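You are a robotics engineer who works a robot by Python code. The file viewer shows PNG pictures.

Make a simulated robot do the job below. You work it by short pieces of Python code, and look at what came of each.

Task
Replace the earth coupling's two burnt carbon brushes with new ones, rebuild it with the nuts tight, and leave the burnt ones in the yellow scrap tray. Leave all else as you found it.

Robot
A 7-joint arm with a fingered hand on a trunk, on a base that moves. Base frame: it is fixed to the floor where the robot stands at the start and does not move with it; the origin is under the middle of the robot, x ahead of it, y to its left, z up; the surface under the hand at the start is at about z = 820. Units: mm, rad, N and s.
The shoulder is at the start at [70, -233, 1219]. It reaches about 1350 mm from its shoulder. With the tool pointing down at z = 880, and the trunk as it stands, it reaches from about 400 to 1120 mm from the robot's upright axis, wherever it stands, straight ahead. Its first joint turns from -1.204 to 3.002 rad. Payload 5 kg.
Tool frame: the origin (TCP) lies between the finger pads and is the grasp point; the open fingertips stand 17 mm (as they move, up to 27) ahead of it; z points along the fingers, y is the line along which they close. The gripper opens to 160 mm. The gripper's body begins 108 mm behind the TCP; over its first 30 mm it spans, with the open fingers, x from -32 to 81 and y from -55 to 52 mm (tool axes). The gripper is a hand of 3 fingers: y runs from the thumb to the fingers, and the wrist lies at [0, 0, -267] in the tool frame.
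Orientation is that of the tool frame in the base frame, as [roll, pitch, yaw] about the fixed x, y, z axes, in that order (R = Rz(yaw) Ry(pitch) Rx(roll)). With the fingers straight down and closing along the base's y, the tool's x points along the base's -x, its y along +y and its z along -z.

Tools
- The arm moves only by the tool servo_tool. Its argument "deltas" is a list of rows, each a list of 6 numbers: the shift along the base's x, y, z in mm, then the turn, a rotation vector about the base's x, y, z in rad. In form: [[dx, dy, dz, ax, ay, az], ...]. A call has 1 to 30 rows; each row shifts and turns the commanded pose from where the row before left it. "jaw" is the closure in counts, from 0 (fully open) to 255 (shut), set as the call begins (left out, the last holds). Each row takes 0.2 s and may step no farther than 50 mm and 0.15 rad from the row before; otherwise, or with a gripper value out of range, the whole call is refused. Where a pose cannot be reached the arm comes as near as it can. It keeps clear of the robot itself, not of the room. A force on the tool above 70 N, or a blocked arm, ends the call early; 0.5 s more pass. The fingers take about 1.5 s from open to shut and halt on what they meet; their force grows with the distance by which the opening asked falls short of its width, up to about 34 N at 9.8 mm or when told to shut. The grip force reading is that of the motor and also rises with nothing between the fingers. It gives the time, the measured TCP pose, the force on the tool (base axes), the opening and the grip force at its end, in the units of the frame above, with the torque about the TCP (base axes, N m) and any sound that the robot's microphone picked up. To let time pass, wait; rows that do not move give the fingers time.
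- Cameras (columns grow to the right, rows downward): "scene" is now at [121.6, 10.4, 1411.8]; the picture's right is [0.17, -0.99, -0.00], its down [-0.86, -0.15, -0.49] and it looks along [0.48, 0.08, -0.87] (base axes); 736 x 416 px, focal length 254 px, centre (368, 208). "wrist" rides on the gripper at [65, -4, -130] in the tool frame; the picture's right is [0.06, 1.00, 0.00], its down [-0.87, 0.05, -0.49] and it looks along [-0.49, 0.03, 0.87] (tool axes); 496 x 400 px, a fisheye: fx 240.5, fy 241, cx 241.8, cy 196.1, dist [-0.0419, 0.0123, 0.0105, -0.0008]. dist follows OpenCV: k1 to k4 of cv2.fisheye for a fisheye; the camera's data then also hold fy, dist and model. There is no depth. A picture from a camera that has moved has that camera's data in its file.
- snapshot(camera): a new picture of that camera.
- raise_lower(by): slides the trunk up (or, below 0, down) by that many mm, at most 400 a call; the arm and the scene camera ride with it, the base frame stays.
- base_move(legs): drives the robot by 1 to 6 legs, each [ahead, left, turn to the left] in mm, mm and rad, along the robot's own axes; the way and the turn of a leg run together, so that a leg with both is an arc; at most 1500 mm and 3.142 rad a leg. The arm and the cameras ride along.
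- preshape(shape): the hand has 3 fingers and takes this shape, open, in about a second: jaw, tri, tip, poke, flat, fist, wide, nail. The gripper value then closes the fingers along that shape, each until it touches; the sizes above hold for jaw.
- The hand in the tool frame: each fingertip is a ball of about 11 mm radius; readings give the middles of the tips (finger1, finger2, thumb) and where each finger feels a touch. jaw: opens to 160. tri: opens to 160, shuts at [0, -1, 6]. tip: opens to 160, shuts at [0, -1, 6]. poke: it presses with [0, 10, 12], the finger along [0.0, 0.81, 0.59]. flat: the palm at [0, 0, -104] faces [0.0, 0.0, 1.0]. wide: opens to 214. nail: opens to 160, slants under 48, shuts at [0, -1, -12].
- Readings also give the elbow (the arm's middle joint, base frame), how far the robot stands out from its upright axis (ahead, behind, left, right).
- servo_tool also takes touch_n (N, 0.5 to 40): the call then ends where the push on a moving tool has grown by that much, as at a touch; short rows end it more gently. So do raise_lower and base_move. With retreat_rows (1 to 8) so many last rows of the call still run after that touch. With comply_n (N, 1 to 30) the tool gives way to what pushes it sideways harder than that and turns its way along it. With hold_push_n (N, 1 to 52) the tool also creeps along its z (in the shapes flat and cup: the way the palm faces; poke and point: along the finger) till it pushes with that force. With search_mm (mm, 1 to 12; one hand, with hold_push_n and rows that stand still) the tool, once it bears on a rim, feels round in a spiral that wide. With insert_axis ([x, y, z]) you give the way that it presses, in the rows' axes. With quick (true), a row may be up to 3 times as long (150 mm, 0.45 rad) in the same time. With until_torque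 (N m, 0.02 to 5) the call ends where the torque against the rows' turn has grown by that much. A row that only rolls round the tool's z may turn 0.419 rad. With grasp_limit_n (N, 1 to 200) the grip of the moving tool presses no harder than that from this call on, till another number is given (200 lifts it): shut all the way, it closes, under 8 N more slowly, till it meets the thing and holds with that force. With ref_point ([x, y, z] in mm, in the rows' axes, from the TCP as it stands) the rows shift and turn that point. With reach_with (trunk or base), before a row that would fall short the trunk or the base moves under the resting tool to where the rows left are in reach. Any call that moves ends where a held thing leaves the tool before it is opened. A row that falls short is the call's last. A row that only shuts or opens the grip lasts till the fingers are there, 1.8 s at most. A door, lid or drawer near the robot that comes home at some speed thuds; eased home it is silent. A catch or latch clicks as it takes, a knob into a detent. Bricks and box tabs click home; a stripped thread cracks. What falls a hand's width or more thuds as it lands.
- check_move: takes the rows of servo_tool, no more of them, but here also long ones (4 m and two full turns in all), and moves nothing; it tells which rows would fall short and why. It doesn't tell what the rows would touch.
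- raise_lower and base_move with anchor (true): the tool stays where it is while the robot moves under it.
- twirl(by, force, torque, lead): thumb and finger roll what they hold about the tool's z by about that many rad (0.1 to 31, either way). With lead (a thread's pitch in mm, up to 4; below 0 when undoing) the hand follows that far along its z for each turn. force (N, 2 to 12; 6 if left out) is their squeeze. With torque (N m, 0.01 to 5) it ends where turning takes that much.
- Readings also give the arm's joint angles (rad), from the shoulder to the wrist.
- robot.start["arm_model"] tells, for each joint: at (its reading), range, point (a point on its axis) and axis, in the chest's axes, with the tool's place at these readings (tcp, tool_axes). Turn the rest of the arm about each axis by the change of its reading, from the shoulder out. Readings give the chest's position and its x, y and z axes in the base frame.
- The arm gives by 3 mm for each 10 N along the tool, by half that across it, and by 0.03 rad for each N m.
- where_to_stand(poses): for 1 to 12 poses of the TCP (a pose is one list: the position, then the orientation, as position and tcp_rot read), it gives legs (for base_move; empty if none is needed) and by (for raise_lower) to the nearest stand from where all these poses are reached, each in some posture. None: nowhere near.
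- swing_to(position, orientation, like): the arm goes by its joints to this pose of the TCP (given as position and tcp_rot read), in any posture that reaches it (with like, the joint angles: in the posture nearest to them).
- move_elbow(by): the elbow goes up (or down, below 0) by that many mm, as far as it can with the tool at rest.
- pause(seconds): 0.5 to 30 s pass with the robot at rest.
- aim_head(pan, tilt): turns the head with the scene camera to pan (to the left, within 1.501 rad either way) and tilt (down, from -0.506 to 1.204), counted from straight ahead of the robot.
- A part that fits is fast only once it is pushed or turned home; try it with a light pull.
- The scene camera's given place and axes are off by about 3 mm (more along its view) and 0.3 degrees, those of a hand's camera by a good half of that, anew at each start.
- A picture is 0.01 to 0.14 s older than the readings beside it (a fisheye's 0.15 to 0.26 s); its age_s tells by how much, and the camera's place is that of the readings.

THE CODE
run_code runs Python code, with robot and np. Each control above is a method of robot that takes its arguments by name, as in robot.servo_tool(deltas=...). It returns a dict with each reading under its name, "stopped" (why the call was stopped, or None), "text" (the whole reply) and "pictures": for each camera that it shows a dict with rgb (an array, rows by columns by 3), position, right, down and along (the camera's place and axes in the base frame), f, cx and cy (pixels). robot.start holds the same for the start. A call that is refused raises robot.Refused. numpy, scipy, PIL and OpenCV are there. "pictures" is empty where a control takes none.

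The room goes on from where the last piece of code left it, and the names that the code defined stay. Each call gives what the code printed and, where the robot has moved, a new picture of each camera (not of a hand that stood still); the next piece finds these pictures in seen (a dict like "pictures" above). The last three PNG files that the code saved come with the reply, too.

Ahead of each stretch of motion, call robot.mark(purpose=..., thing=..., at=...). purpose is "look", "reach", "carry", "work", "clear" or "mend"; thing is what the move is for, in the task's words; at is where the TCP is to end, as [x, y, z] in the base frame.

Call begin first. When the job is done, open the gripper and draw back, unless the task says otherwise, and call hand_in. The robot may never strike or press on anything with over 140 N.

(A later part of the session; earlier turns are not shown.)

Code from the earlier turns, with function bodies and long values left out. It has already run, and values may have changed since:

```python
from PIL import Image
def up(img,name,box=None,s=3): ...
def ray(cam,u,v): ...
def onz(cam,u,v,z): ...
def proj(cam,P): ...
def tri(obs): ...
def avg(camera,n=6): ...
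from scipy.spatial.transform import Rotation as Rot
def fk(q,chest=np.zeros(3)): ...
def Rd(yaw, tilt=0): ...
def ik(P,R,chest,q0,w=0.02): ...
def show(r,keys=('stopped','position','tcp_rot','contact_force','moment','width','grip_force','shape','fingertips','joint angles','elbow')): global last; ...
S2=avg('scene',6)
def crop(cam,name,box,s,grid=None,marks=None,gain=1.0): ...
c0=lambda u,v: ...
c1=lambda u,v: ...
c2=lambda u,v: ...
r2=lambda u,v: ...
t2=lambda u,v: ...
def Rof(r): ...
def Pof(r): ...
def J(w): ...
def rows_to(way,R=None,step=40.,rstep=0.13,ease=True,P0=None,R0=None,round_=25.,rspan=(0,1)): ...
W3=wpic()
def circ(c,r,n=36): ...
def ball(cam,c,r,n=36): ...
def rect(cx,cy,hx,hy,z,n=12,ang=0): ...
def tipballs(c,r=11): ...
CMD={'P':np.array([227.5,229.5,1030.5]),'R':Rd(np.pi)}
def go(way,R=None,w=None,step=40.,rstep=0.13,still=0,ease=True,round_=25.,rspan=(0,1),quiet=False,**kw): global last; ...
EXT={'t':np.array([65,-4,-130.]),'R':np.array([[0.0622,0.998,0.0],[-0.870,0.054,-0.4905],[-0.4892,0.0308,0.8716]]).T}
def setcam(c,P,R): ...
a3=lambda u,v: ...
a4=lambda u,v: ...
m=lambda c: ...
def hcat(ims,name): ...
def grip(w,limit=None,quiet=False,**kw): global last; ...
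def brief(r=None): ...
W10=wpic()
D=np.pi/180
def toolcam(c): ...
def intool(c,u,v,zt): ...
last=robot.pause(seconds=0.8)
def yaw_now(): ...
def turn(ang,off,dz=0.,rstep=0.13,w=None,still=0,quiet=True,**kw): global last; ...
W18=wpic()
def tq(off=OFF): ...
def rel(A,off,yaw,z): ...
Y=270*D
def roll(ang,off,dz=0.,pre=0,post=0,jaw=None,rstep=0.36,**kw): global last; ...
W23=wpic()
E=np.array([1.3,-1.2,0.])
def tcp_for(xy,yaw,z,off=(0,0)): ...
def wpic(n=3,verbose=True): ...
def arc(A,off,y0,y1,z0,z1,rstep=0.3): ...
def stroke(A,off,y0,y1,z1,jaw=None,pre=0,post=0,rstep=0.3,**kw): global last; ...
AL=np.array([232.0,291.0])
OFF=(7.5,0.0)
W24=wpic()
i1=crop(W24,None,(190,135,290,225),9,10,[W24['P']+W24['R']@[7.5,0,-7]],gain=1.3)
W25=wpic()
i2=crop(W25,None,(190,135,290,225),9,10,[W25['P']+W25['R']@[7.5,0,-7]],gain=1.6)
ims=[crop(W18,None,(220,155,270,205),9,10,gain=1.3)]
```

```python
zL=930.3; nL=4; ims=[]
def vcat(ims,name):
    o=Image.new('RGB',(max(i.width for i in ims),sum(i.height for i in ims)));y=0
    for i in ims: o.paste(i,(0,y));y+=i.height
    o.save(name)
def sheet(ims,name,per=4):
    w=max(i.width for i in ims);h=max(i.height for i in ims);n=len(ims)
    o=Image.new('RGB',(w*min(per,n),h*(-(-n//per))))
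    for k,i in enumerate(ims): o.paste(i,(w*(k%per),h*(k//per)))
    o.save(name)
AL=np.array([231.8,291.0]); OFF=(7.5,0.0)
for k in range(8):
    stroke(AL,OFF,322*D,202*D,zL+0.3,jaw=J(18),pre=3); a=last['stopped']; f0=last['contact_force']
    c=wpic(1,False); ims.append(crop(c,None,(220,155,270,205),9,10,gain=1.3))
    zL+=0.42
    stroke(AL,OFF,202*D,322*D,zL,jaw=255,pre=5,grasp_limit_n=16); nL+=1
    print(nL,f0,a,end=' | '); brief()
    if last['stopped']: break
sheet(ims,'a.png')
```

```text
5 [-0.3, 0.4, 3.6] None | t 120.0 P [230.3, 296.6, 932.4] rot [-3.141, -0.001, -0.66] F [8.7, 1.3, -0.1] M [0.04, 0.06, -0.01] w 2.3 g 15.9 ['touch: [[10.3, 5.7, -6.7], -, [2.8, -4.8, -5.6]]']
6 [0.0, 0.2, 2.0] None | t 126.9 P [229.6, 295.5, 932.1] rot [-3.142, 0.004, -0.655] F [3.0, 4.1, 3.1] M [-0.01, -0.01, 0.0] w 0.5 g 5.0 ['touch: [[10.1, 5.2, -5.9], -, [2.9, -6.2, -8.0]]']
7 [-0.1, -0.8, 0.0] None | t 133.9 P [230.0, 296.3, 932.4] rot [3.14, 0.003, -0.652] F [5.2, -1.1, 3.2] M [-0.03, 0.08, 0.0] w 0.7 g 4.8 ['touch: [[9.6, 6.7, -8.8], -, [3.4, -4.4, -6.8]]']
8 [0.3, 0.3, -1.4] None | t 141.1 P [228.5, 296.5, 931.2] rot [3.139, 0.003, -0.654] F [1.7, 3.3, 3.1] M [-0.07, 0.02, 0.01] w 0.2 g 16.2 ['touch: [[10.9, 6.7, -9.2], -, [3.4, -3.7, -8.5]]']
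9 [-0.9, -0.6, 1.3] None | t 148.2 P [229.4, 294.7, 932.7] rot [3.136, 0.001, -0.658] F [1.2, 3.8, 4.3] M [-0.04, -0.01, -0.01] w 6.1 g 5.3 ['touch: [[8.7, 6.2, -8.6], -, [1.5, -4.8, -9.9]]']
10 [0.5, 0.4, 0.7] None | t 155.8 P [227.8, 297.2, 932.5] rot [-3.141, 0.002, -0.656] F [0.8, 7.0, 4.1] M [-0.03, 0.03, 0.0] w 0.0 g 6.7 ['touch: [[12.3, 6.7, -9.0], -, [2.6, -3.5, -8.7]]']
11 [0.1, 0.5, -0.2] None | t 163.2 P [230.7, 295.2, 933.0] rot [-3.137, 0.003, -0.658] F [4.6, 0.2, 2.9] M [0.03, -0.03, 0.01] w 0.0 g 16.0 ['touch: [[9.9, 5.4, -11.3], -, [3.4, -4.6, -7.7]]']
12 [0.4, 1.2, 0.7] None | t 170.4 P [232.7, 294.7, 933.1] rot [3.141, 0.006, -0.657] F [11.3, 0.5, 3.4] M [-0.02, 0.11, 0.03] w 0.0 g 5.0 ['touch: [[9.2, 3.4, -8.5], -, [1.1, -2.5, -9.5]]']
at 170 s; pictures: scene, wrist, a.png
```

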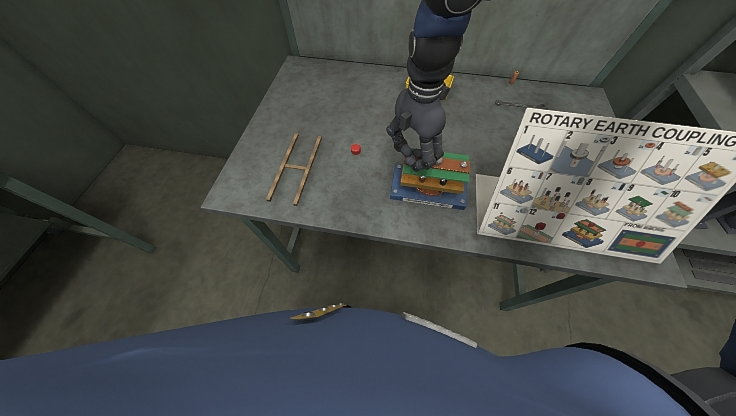

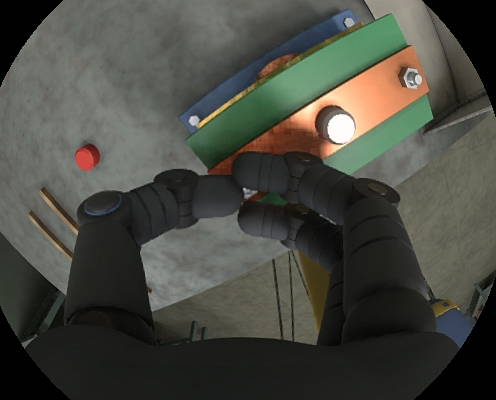

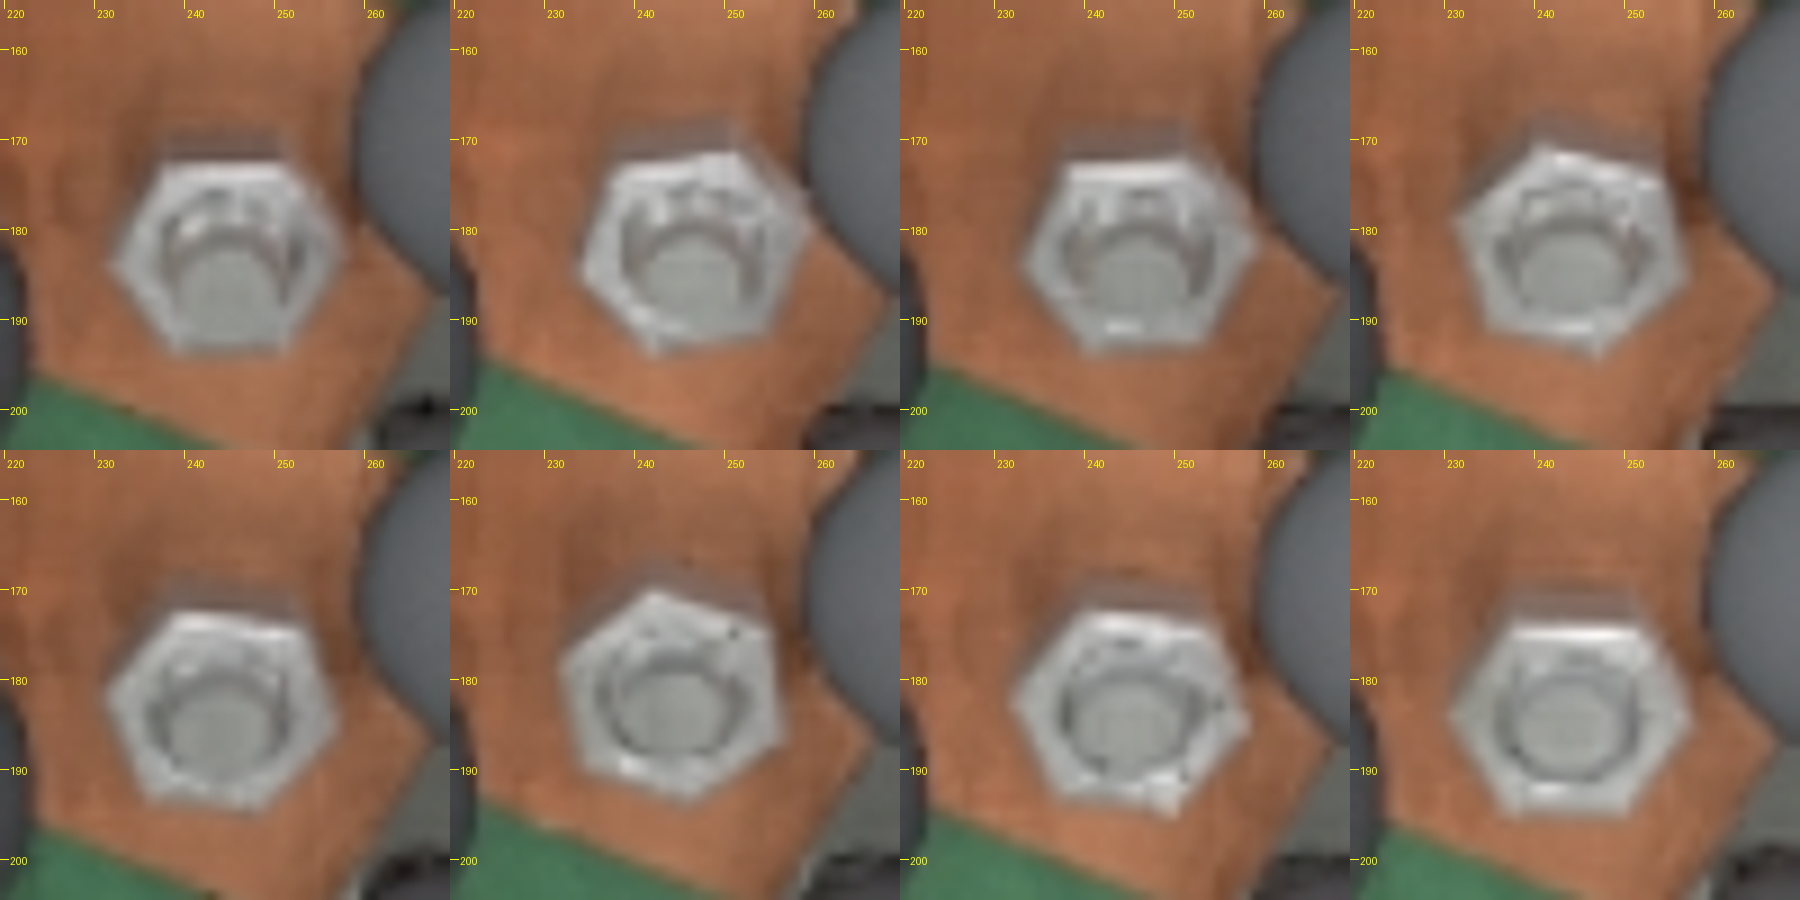

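```python
OFF=(8.8,-0.5); ims=[]
for k in range(3):
    stroke(AL,OFF,322*D,202*D,zL,jaw=J(18),pre=3); a=last['stopped']; f0=last['contact_force']
    c=wpic(1,False); ims.append(crop(c,None,(220,155,270,205),9,10,gain=1.3)); z0=c['Pm'][2]
    zL+=0.6
    stroke(AL,OFF,202*D,322*D,zL+1.0,jaw=255,pre=5,post=2,grasp_limit_n=10); nL+=1
    print(nL,round(z0,1),f0,a,end=' | '); brief()
    if last['stopped']: break
c=wpic(2); ims.append(crop(c,None,(220,155,270,205),9,10,gain=1.5))
sheet(ims,'a.png')
```

```text
13 930.4 [0.1, -0.1, 0.9] None | t 177.8 P [227.2, 297.2, 933.2] rot [3.139, 0.006, -0.657] F [4.1, 2.3, 0.1] M [0.0, 0.03, 0.06] w 0.0 g 10.2 ['mean force: [4.76, 2.61, 1.09]', 'touch: [[11.3, 5.2, -10.0], -, [5.4, -4.5, -6.6]]']
14 932.6 [0.4, -0.3, 0.3] None | t 186.4 P [226.2, 296.3, 932.9] rot [-3.139, 0.003, -0.664] F [3.9, 1.8, 2.8] M [-0.04, -0.04, 0.0] w 0.7 g 9.7 ['mean force: [3.66, 1.15, 2.82]', 'touch: [[10.9, 6.0, -9.0], -, [4.2, -5.6, -8.1]]']
15 933.4 [0.4, -0.6, -0.5] None | t 193.4 P [226.5, 294.7, 934.6] rot [3.137, 0.002, -0.659] F [2.1, 4.1, 1.0] M [0.0, 0.03, 0.02] w 0.9 g 10.5 ['mean force: [2.88, 2.5, 0.64]', 'touch: [[10.6, 6.3, -7.1], -, [4.7, -5.8, -8.1]]']
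TCP meas [226.9 294.7 933.6] cmd [226.3 296.2 936.5]
at 193 s; pictures: scene, wrist, a.png
```

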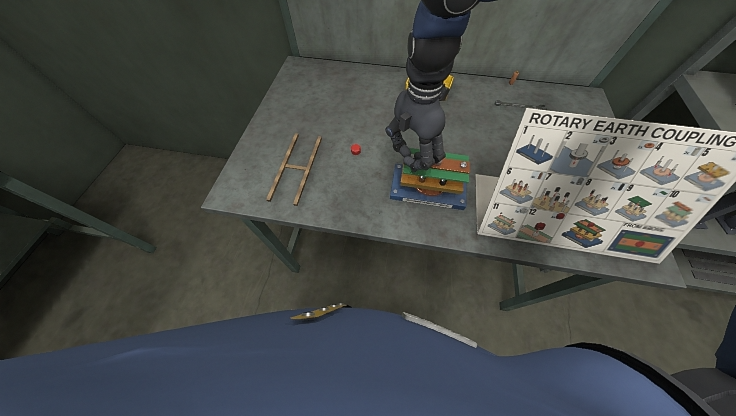

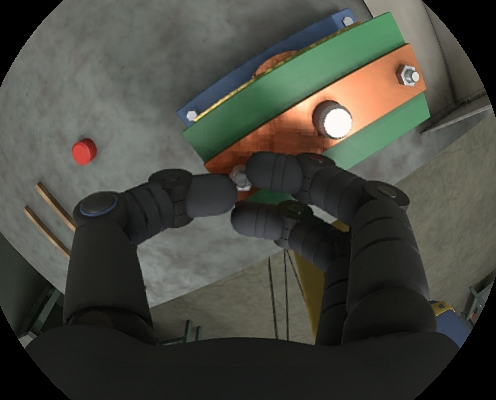

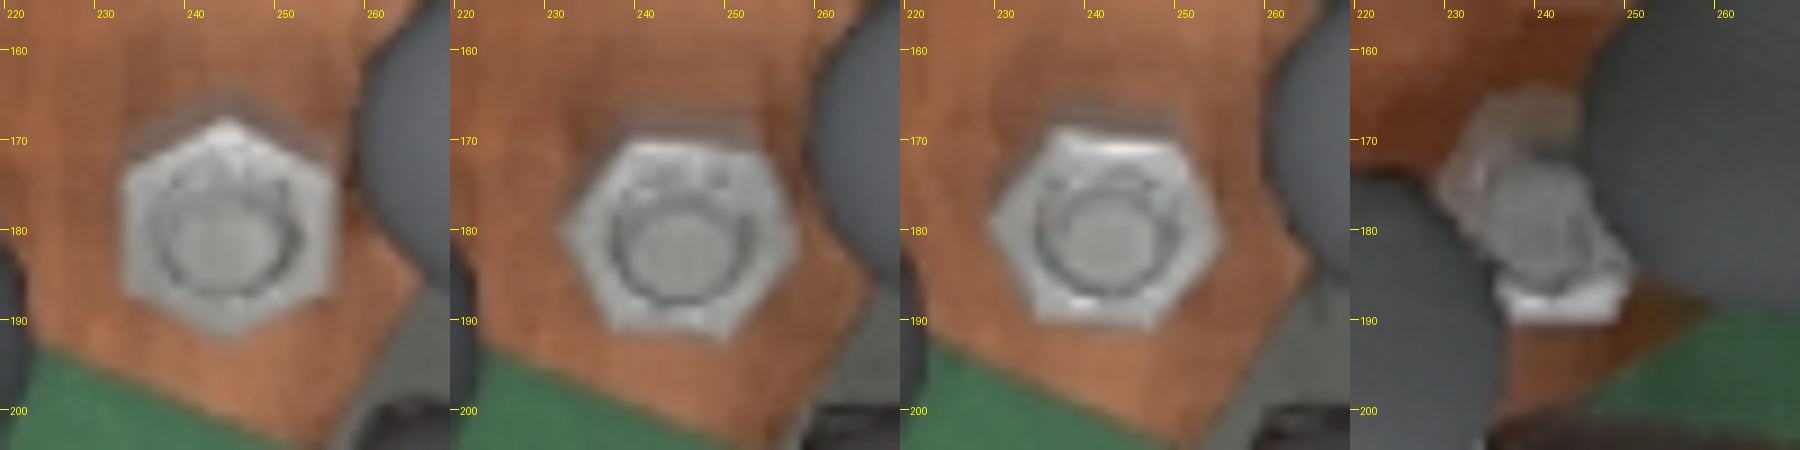

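```python
P=CMD['P']+[0,0,4]
go([P],step=1.5,ease=False,touch_n=4,quiet=True); brief()
c=wpic(2); i1=crop(c,None,(205,145,285,215),11,10,gain=1.5)
S3=avg('scene',3); i2=crop(S3,None,(385,130,445,180),15,10)
hcat([i1,i2],'a.png'); print(last['fingertips'])
```

```text
t 194.7 P [227.7, 295.2, 937.5] rot [3.135, 0.003, -0.66] F [1.3, 2.0, 0.6] M [0.01, 0.04, -0.02] w 0.7 g 9.8 ['touch: [[10.1, 6.4, -7.6], -, [4.8, -6.8, -6.6]]', "stopped in row 3: the force on the tool changed by as much as was asked; the commanded pose now lies on the row's line, as far along as the tool got"]
TCP meas [227.  294.5 937. ] cmd [227.7 295.2 937.5]
[[15.0, 12.1, -11.5], [-15.4, 5.8, -14.1], [0.6, -12.9, -13.3]]
at 195 s; pictures: scene, wrist, a.png
```

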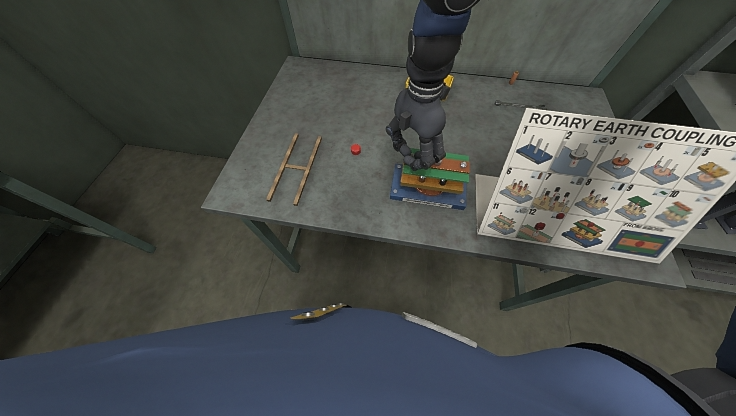

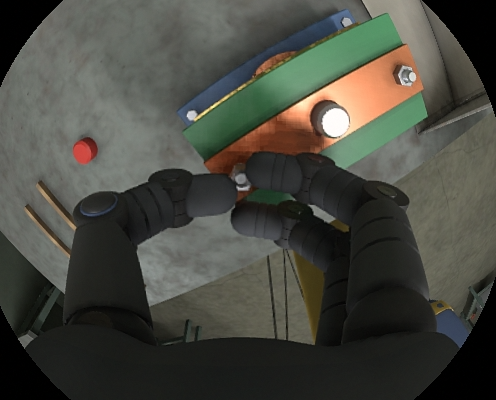

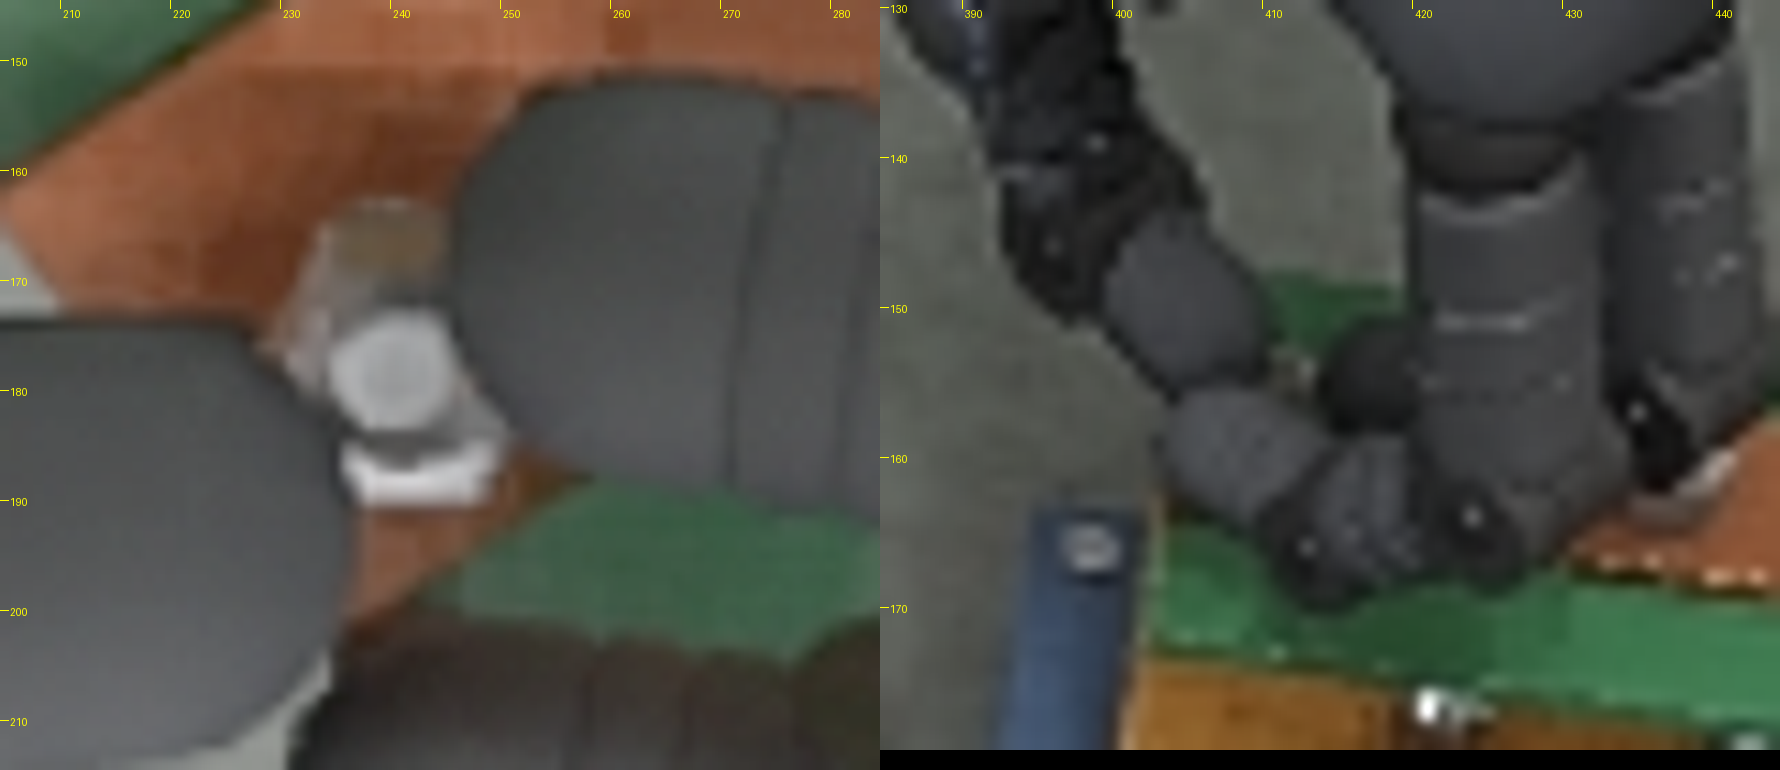

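```python
robot.mark(purpose="carry",thing="left nut (off the stud)",at=[228,296,955])
P=CMD['P']+[0.4,0.6,0]
go([P+[0,0,2],P+[0,0,16]],step=3,touch_n=9,quiet=True); brief()
c=wpic(2); i1=crop(c,None,(205,145,285,215),11,10,gain=1.5)
S3=avg('scene',3); i2=crop(S3,None,(385,125,445,175),15,10)
hcat([i1,i2],'a.png'); print(last['fingertips'])
```

```text
t 196.7 P [226.9, 294.6, 953.4] rot [3.137, 0.005, -0.667] F [-0.4, 0.4, -0.8] M [0.01, 0.0, -0.02] w 0.7 g 9.6 ['touch: [[11.6, 6.3, -8.2], -, [4.6, -5.6, -6.3]]']
TCP meas [226.5 294.1 953. ] cmd [228.1 295.8 953.5]
[[15.0, 12.1, -11.5], [-15.4, 5.8, -14.1], [0.6, -12.9, -13.3]]
at 197 s; pictures: scene, wrist, a.png
```

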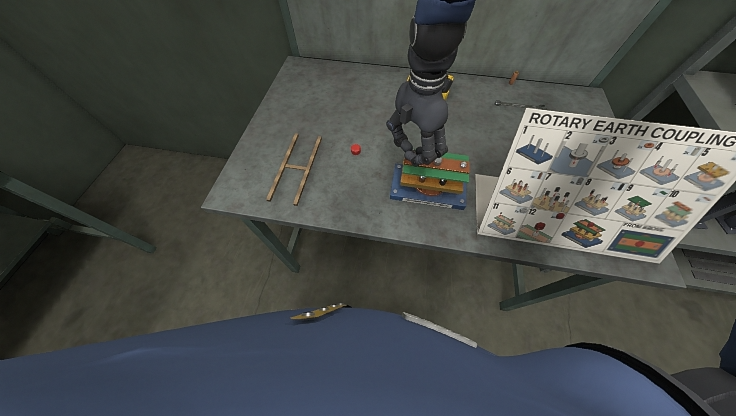

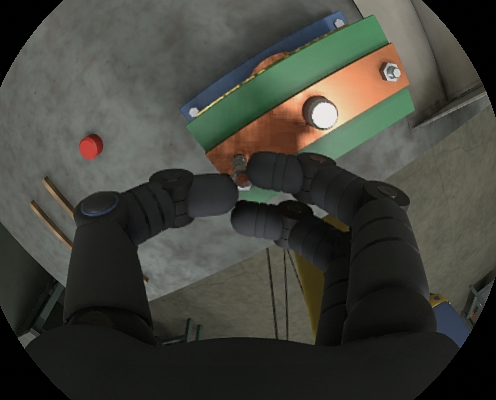

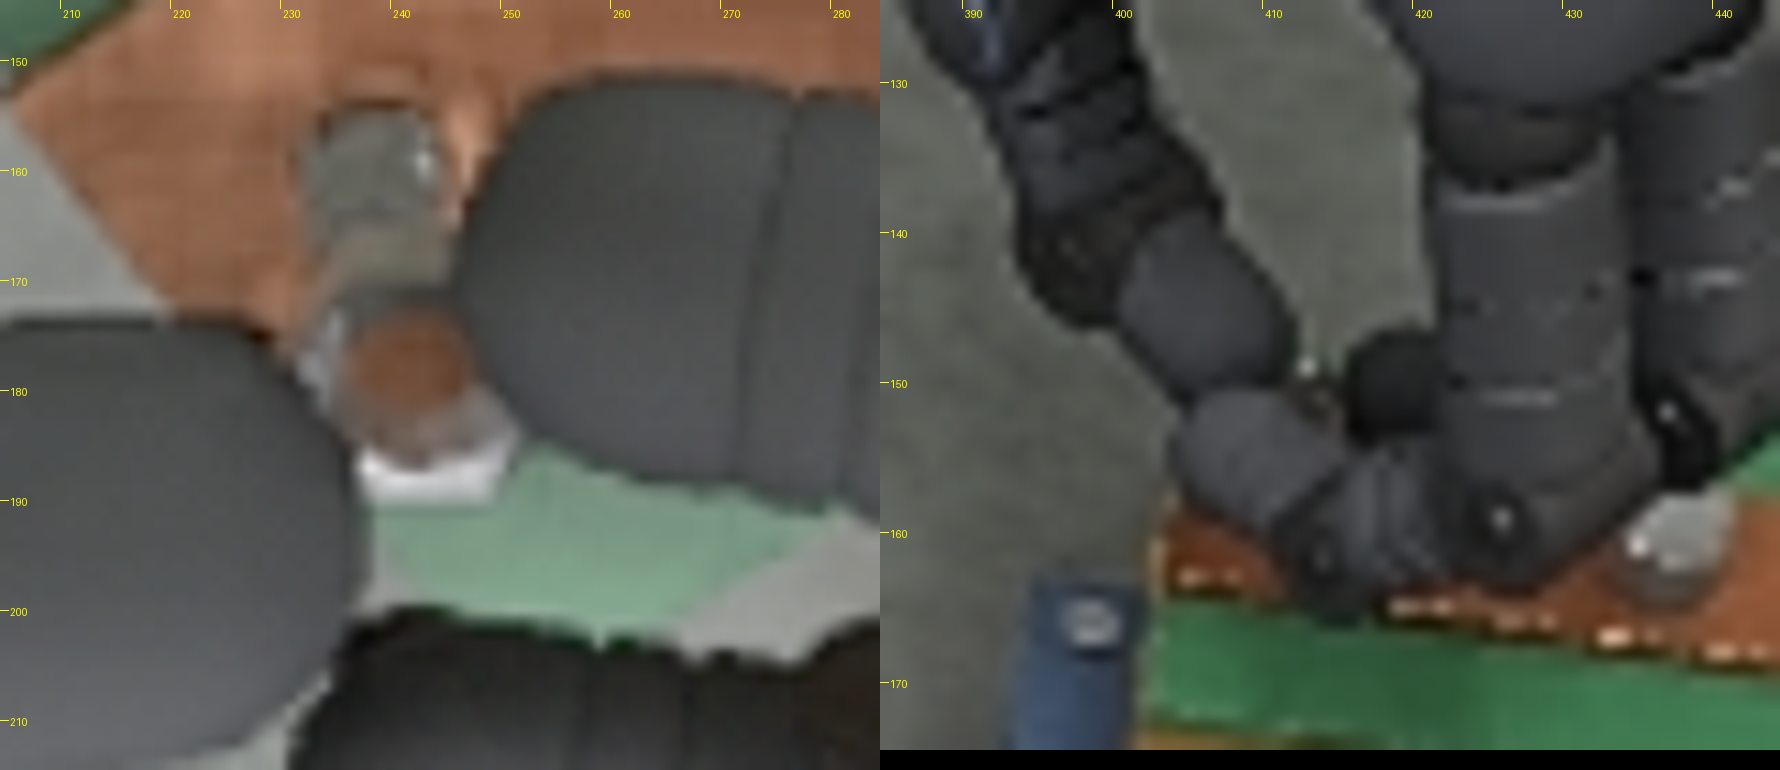

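```python
robot.mark(purpose="carry",thing="left nut (set aside on the bench)",at=[190,437,819])
go([[205,400,955],[190,437,900],[190,437,830]],Rd(270*D),step=40,round_=45,quiet=True); brief()
go([[190,437,812]],step=2,ease=False,touch_n=1.5,quiet=True); brief()
c=wpic(2); i1=crop(c,'a.png',(205,145,285,215),11,10,gain=1.5)
```

```text
t 199.0 P [188.9, 438.7, 829.3] rot [3.137, 0.002, -1.57] F [-0.4, -0.3, -0.4] M [-0.03, 0.01, 0.02] w 0.7 g 9.6 ['touch: [[11.2, 5.4, -6.9], -, [4.5, -6.1, -7.9]]']
t 200.9 P [188.1, 436.8, 818.7] rot [3.135, 0.002, -1.568] F [-1.0, -0.6, 0.9] M [-0.03, 0.03, -0.01] w 0.3 g 4.7 ['touch: [[11.7, 7.1, -6.2], -, [5.0, -5.3, -6.7]]', "stopped in row 7: the force on the tool changed by as much as was asked; the commanded pose now lies on the row's line, as far along as the tool got"]
TCP meas [188.1 436.4 819.2] cmd [188.1 436.8 818.7]
at 201 s; pictures: scene, wrist, a.png
```

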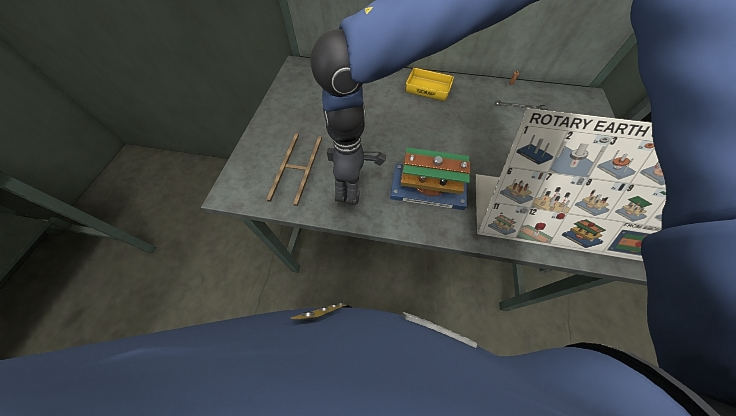

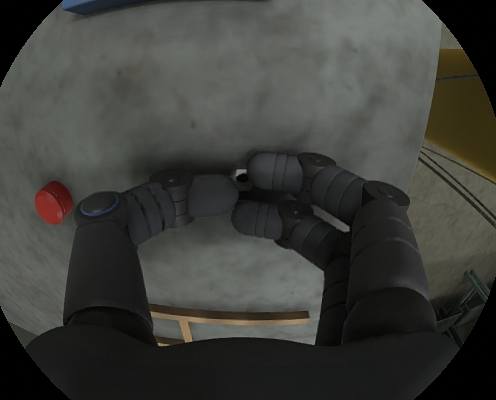

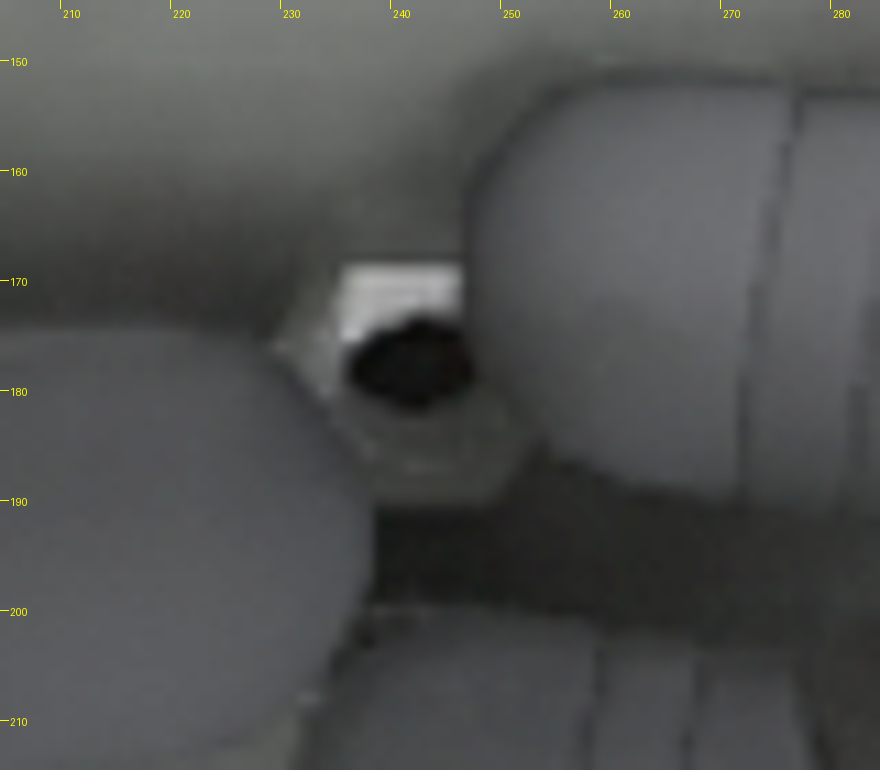

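```python
robot.mark(purpose="clear",thing="left nut",at=[188,437,870])
grip(22,200,quiet=True); brief()
go([[188.1,436.8,870]],step=25,quiet=True); brief()
WN=wpic(); crop(WN,'a.png',(180,110,300,220),10,10,gain=1.4)
W3b=setcam(dict(W3),W3['P']-W3['R']@E,W3['R'])
for y in (95,97,99):
    o,d=ray(W3b,38.3,261.5); print('top',o+d*(y-o[1])/d[1])
print('bottom',onz(W3b,151.7,41,821))
crop(W3,'b.png',(0,200,80,290),10,10)
crop(W3,'c.png',(0,20,170,290),5,10,[np.linspace([113,97.5,821],[261,96.5,1085.5],30)])
```

```text
t 202.4 P [188.2, 436.9, 818.4] rot [3.137, 0.002, -1.568] F [0.5, -0.4, 0.8] M [0.04, -0.02, 0.03] w 23.7 g 0.2 ['mean force: [0.06, 0.2, 0.66]']
t 203.6 P [189.5, 437.2, 870.2] rot [3.137, 0.004, -1.568] F [1.0, 0.2, -0.1] M [-0.01, 0.02, -0.02] w 22.9 g 0.1 []
TCP meas [189.8 436.8 870.5] cmd [188.1 436.8 870. ]
top [ 266.414   95.    1084.168]
top [ 264.859   97.    1085.336]
top [ 263.305   99.    1086.505]
bottom [112.134  96.191 821.   ]
at 204 s; pictures: scene, wrist, a.png, b.png, c.png
```

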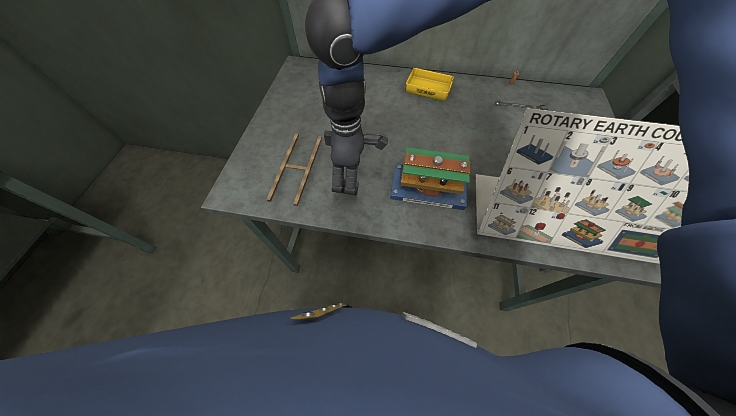

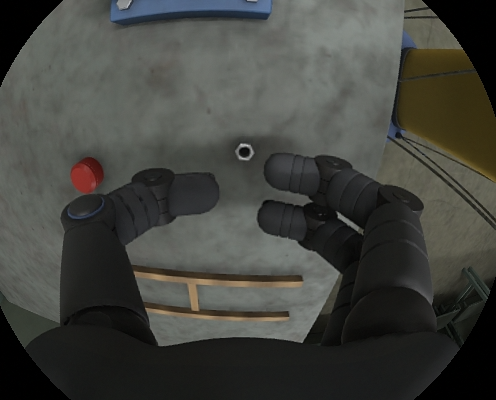

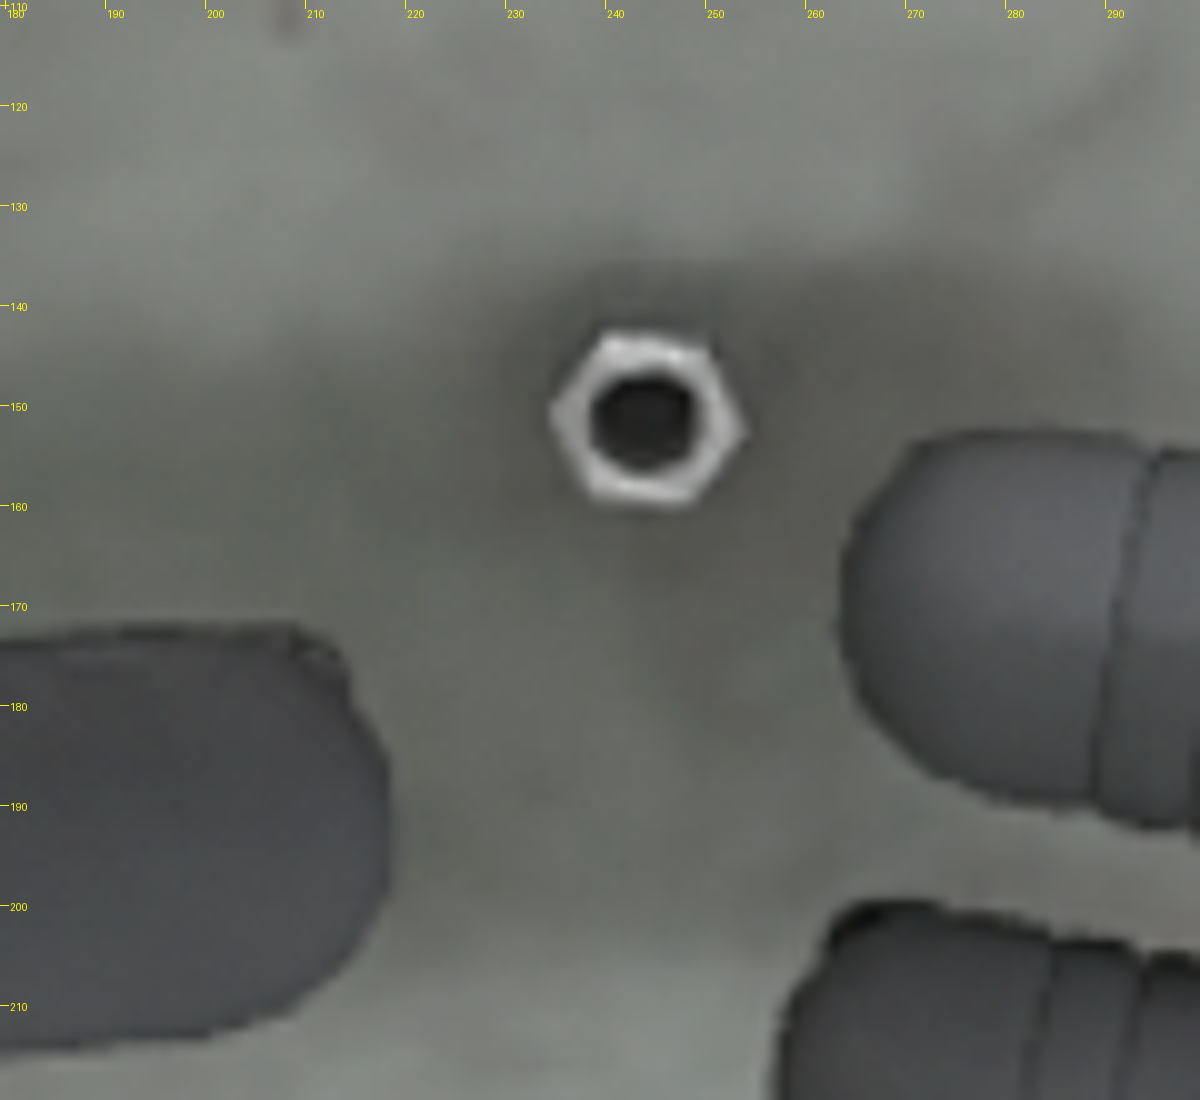

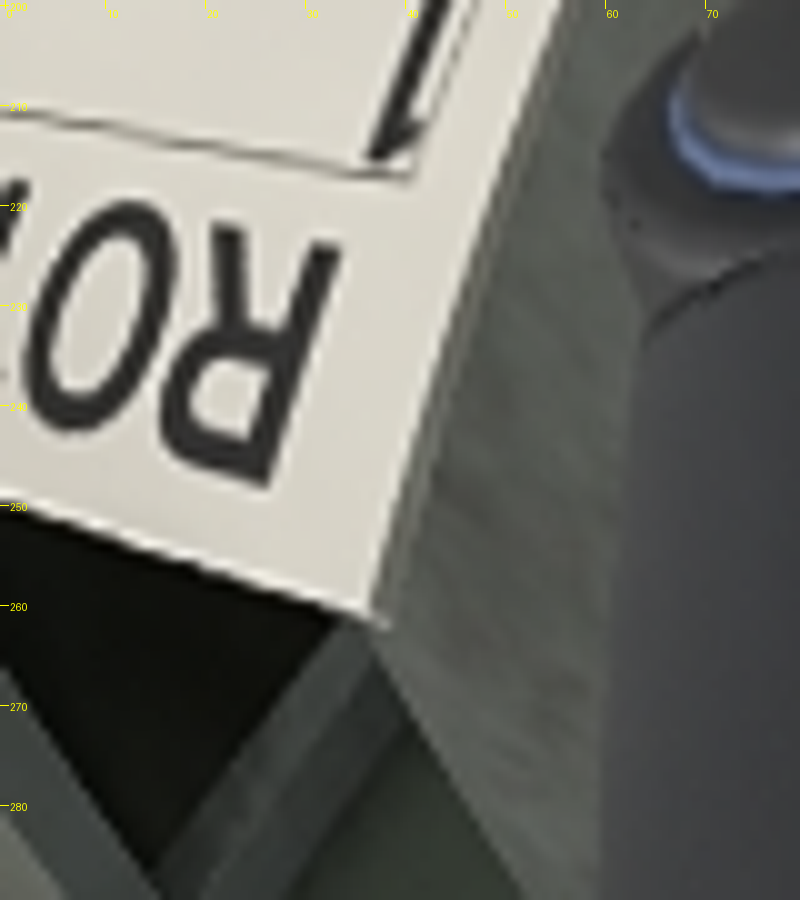

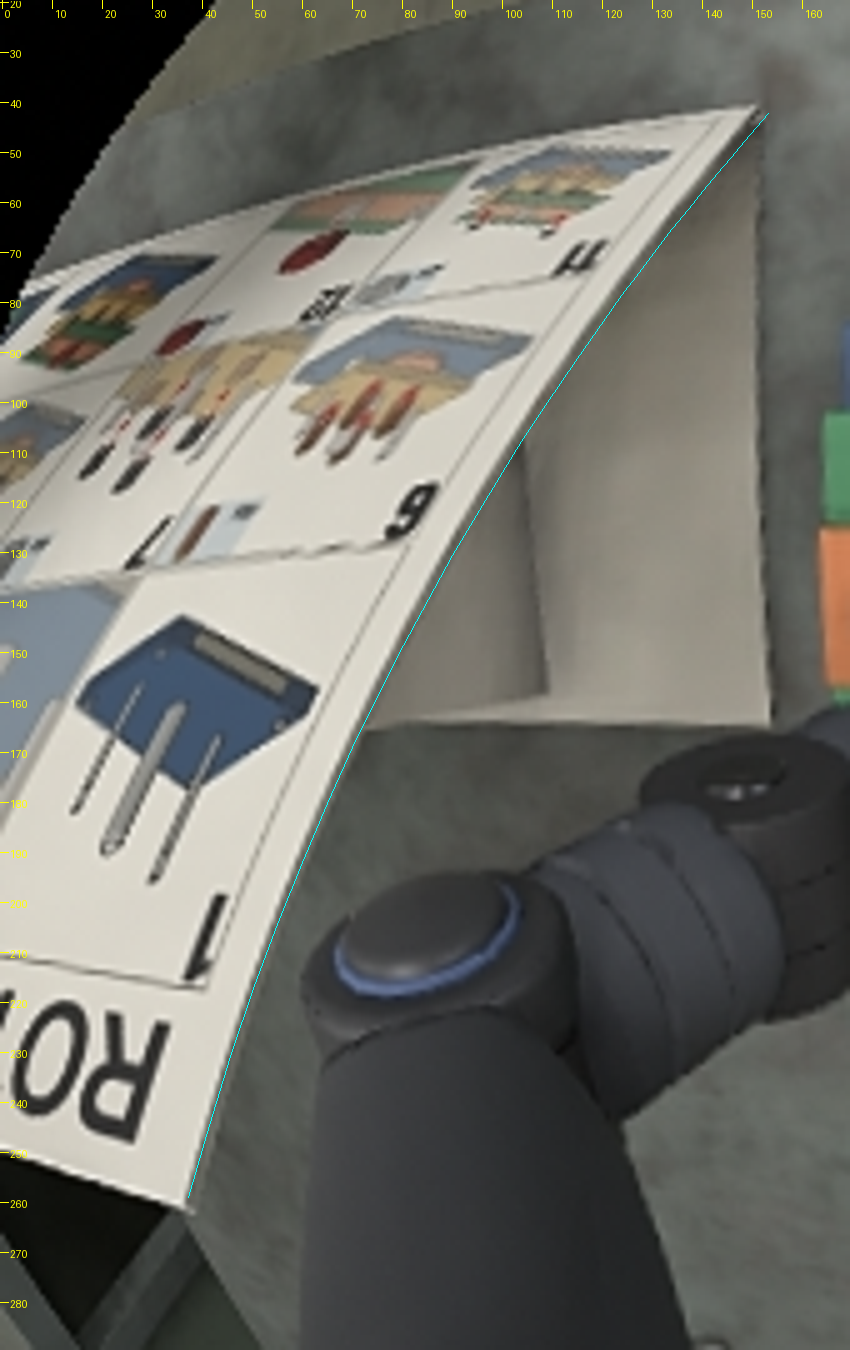

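```python
NUT1=onz(WN,244,151.3,827); print('nut1',NUT1)
Sc=dict(S2); Sc['position']=np.array([-193.2,321,1411.7])+[4.0,-0.7,-2.5]
Pw=np.array([231.4,289.85,974.9]); Rw=Rd(np.pi); Wc=setcam(dict(W10),Pw-Rw@E,Rw)
for n,s,w in (('f1PIP',(385.5,129.4),(402,194)),('f1DIP',(393.5,142.5),(335,162)),('thPIP',(452.4,134),(85,208)),('thDIP',(438,144.4),(150,178))):
    P,e=tri([(Sc,*s),(Wc,*w)]); print(n,Rw.T@(P-Wc['P']),e)
for n,(u,v) in dict(a=(424,108.5),b=(434,108.5),c=(432.5,117.5),d=(422.8,117),e=(421,122.7),f=(430.5,123.5)).items():
    o,d=ray(Sc,u,v)
    print(n,[ (Rw.T@(o+d*(Wc['P'][0]-x-o[0])/d[0]-Wc['P'])).round(1) for x in (60,70,80)])
S3=avg('scene',4); crop(S3,'a.png',(310,95,410,205),11,10,[[WN['P']+WN['R']@np.array(t)] for t in ([65,-4,-130],[81,-4,-130],[81,-4,-108],[0,0,-108],[0,0,0])])
```

```text
nut1 [187.116 431.838 827.   ]
f1PIP [ 28.833  64.638 -59.496] [1.7, 1.7]
f1DIP [ 27.569  45.231 -25.35 ] [1.0, 1.0]
thPIP [ 12.197 -70.53  -55.384] [0.6, 0.6]
thDIP [ 11.78  -49.323 -21.526] [0.3, 0.3]
a [array([  60. ,    0.9, -147.1]), array([  70. ,    1.6, -155. ]), array([  80. ,    2.4, -162.9])]
b [array([  60. ,  -15.2, -149.3]), array([  70. ,  -13.9, -157.2]), array([  80. ,  -12.7, -165.1])]
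c [array([  60. ,  -16.7, -131. ]), array([  70. ,  -15.4, -139.4]), array([  80. ,  -14.1, -147.8])]
d [array([  60. ,   -0.4, -129.6]), array([  70. ,    0.5, -138. ]), array([  80. ,    1.3, -146.5])]
e [array([  60. ,    0.5, -116.9]), array([  70. ,    1.3, -125.7]), array([  80. ,    2.1, -134.5])]
f [array([  60. ,  -16.1, -117.7]), array([  70. ,  -14.8, -126.5]), array([  80. ,  -13.6, -135.2])]
at 204 s; pictures: a.png
```

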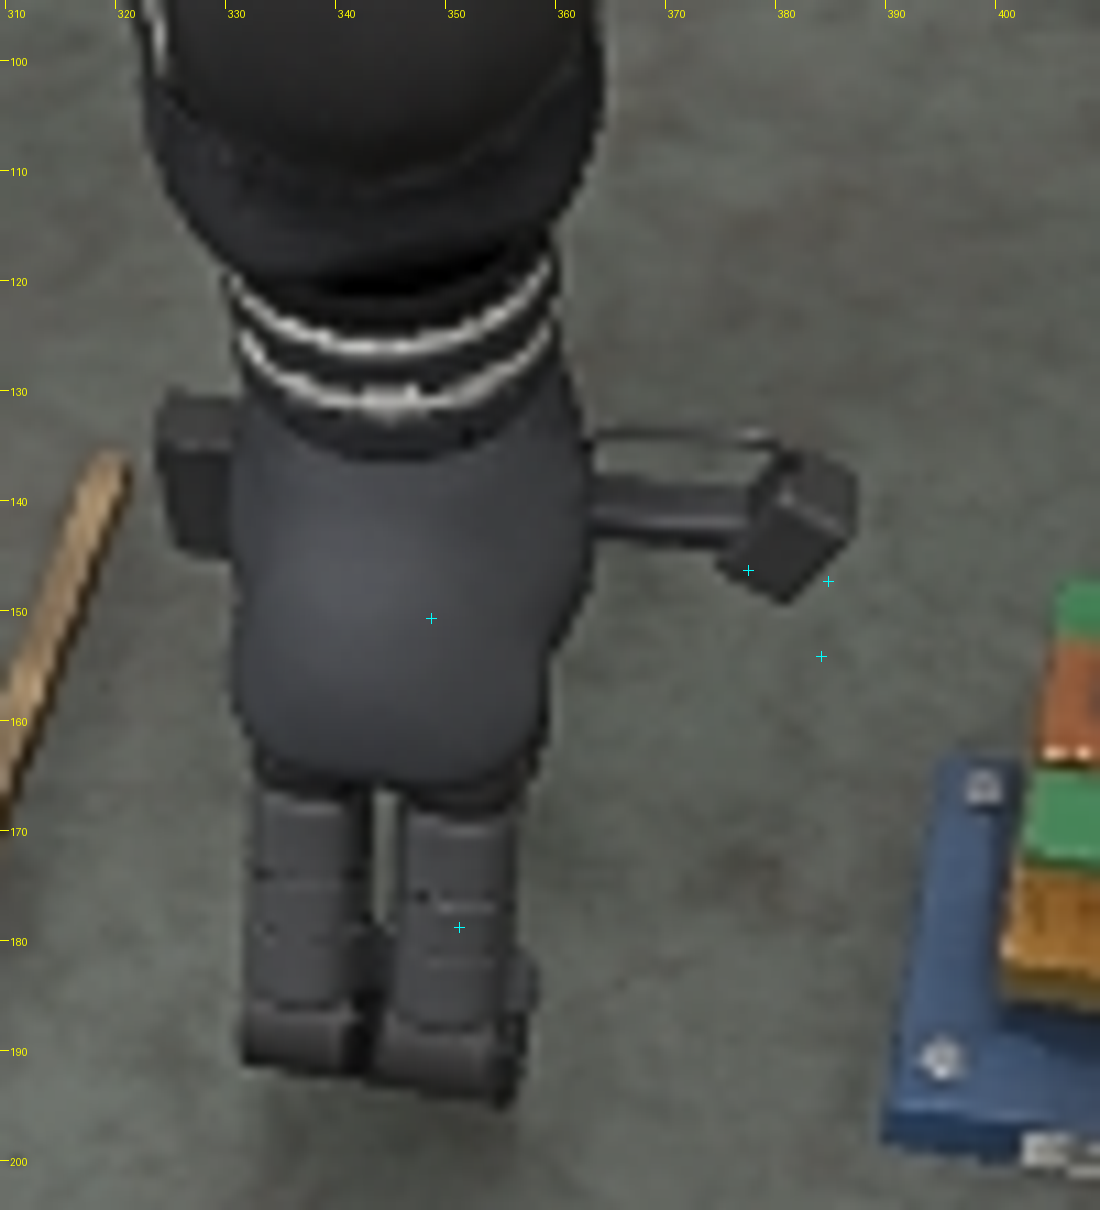

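```python
def caps(a,b,r0,r1,n=10): return [np.r_[np.array(a)*(1-t)+np.array(b)*t,r0*(1-t)+r1*t] for t in np.linspace(0,1,n)]
def handmodel(shape='nail',w=20):
    h=(w-22)/2; H={}
    if shape=='nail':
        th=[(0,-23-h,-13.4),(0,-49-h,-18),(0,-70-h*.6,-55),(0,-45,-120)]; fi=[(21+h,-12),(45+h,-23.5),(66+h*.6,-58),(40,-120)]
    else:
        th=[(0,-23-h,5),(0,-46-h,-7),(0,-66-h*.6,-47),(0,-45,-120)]; fi=[(21+h,6.5),(40+h,-12),(60+h*.6,-48),(40,-120)]
    rr=[11,13,14.5,15.5]
    H['thumb']=np.array(sum([caps(th[i],th[i+1],rr[i],rr[i+1]) for i in range(3)],[]))
    for n,x in (('f1',15),('f2',-15)):
        H[n]=np.array(sum([caps((x,*fi[i]),(x,*fi[i+1]),rr[i],rr[i+1]) for i in range(3)],[]))
    pg=[(58,-133),(72,-125),(86,-147),(72,-157),(58,-133)]
    H['cam']=np.array(sum([caps((pg[i][0],y,pg[i][1]),(pg[i+1][0],y,pg[i+1][1]),0,0) for i in range(4) for y in(-13,-4,5)],[])+caps((30,-4,-140),(62,-4,-140),6,6))
    H['palm']=np.array([[x,y,z,20] for x in(-15,15) for y in(-37,0,37) for z in(-128,-147)]+[[-35,0,-140,14]]+caps((0,0,-160),(0,0,-270),36,42))
    return H
SU=np.array([0.575,0,1]);SU/=np.linalg.norm(SU);SN=np.array([SU[2],0,-SU[0]]);SO=np.array([110.5,96.5,821.]);SL=305.5
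def d_sheet(Q):
    q=Q-SO; a=q@SU; n=q@SN; y=q[:,1]
    return np.sqrt(np.maximum(0,np.maximum(-a,a-SL))**2+np.maximum(0,abs(n)-2.5)**2+np.maximum(0,np.maximum(y,-424-y))**2)
def d_cyl(Q,c,r,ztop):
    return np.hypot(np.maximum(0,np.hypot(Q[:,0]-c[0],Q[:,1]-c[1])-r),np.maximum(0,Q[:,2]-ztop))
def clear(H,Pv,R,obst):
    out={}
    for on,f in obst.items():
        best=(1e9,None)
        for n,a in H.items():
            d=(f(Pv+a[:,:3]@R.T)-a[:,3]).min()
            if d<best[0]: best=(round(float(d),1),n)
        out[on]=best
    return out
C=np.array([232.3,228.8]); AR=np.array([232.3,166.8])
OB={'sheet':d_sheet,'shaft':lambda Q:d_cyl(Q,C,10,946.5)}
def lean_pose(A,yaw,z,off,lean):
    R=Rd(yaw)@Rot.from_euler('y',lean).as_matrix()   # lean>0: body leans away from the camera's side
    piv=np.array([off[0],off[1],-6.]); return np.array([A[0],A[1],z+6])-R@piv,R
print(lean_pose(AR,0,930,(7.5,0),0.1)[1]@np.array([0,0,-1]))
H=handmodel('nail',19)
for ps in range(190,345,10):
    print(ps,[clear(H,*lean_pose(AR,ps*D,z,(8,0),l*D),OB) for z,l in((930.5,0),(930.5,3),(934.5,3))])
```

```text
[-0.1    0.     0.995]
190 [{'sheet': (9.0, 'thumb'), 'shaft': (0.6, 'f2')}, {'sheet': (12.2, 'thumb'), 'shaft': (0.5, 'f2')}, {'sheet': (11.1, 'thumb'), 'shaft': (2.7, 'f2')}]
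200 [{'sheet': (13.5, 'palm'), 'shaft': (-4.1, 'f2')}, {'sheet': (15.3, 'palm'), 'shaft': (-5.0, 'f2')}, {'sheet': (15.4, 'palm'), 'shaft': (-1.6, 'f2')}]
210 [{'sheet': (14.8, 'palm'), 'shaft': (-4.9, 'f2')}, {'sheet': (18.0, 'palm'), 'shaft': (-6.3, 'f2')}, {'sheet': (18.0, 'palm'), 'shaft': (-2.6, 'f2')}]
220 [{'sheet': (17.5, 'palm'), 'shaft': (-2.5, 'f2')}, {'sheet': (21.8, 'palm'), 'shaft': (-4.0, 'f2')}, {'sheet': (21.7, 'palm'), 'shaft': (-1.2, 'f2')}]
230 [{'sheet': (21.2, 'palm'), 'shaft': (2.8, 'f2')}, {'sheet': (26.8, 'palm'), 'shaft': (1.7, 'f2')}, {'sheet': (26.6, 'palm'), 'shaft': (3.3, 'f2')}]
240 [{'sheet': (25.7, 'palm'), 'shaft': (8.8, 'f2')}, {'sheet': (29.1, 'cam'), 'shaft': (8.1, 'f2')}, {'sheet': (30.9, 'cam'), 'shaft': (8.6, 'f2')}]
250 [{'sheet': (18.1, 'cam'), 'shaft': (14.0, 'f2')}, {'sheet': (20.5, 'cam'), 'shaft': (13.6, 'f2')}, {'sheet': (22.2, 'cam'), 'shaft': (13.6, 'f2')}]
260 [{'sheet': (8.9, 'cam'), 'shaft': (18.0, 'f2')}, {'sheet': (13.6, 'cam'), 'shaft': (17.8, 'f2')}, {'sheet': (15.0, 'cam'), 'shaft': (17.8, 'f2')}]
270 [{'sheet': (2.0, 'cam'), 'shaft': (22.6, 'f2')}, {'sheet': (7.7, 'cam'), 'shaft': (22.4, 'f2')}, {'sheet': (9.2, 'cam'), 'shaft': (22.4, 'f2')}]
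280 [{'sheet': (0.0, 'cam'), 'shaft': (27.6, 'f2')}, {'sheet': (3.1, 'cam'), 'shaft': (27.4, 'f2')}, {'sheet': (3.7, 'cam'), 'shaft': (27.4, 'f2')}]
290 [{'sheet': (0.0, 'cam'), 'shaft': (29.1, 'thumb')}, {'sheet': (5.4, 'cam'), 'shaft': (28.7, 'thumb')}, {'sheet': (5.4, 'cam'), 'shaft': (28.8, 'thumb')}]
300 [{'sheet': (4.1, 'cam'), 'shaft': (23.8, 'thumb')}, {'sheet': (6.7, 'cam'), 'shaft': (23.3, 'thumb')}, {'sheet': (6.7, 'cam'), 'shaft': (23.5, 'thumb')}]
310 [{'sheet': (12.7, 'f1'), 'shaft': (17.0, 'thumb')}, {'sheet': (15.2, 'f1'), 'shaft': (16.4, 'thumb')}, {'sheet': (15.8, 'cam'), 'shaft': (16.8, 'thumb')}]
320 [{'sheet': (2.9, 'f1'), 'shaft': (8.9, 'thumb')}, {'sheet': (5.3, 'f1'), 'shaft': (8.3, 'thumb')}, {'sheet': (6.3, 'f1'), 'shaft': (9.0, 'thumb')}]
330 [{'sheet': (-4.1, 'f1'), 'shaft': (1.0, 'thumb')}, {'sheet': (-2.7, 'f1'), 'shaft': (0.3, 'thumb')}, {'sheet': (-2.4, 'f1'), 'shaft': (1.3, 'thumb')}]
340 [{'sheet': (-5.5, 'f1'), 'shaft': (-5.7, 'thumb')}, {'sheet': (-6.0, 'f1'), 'shaft': (-6.3, 'thumb')}, {'sheet': (-6.7, 'f1'), 'shaft': (-4.4, 'thumb')}]
at 204 s; pictures: none, as the robot has not moved
```

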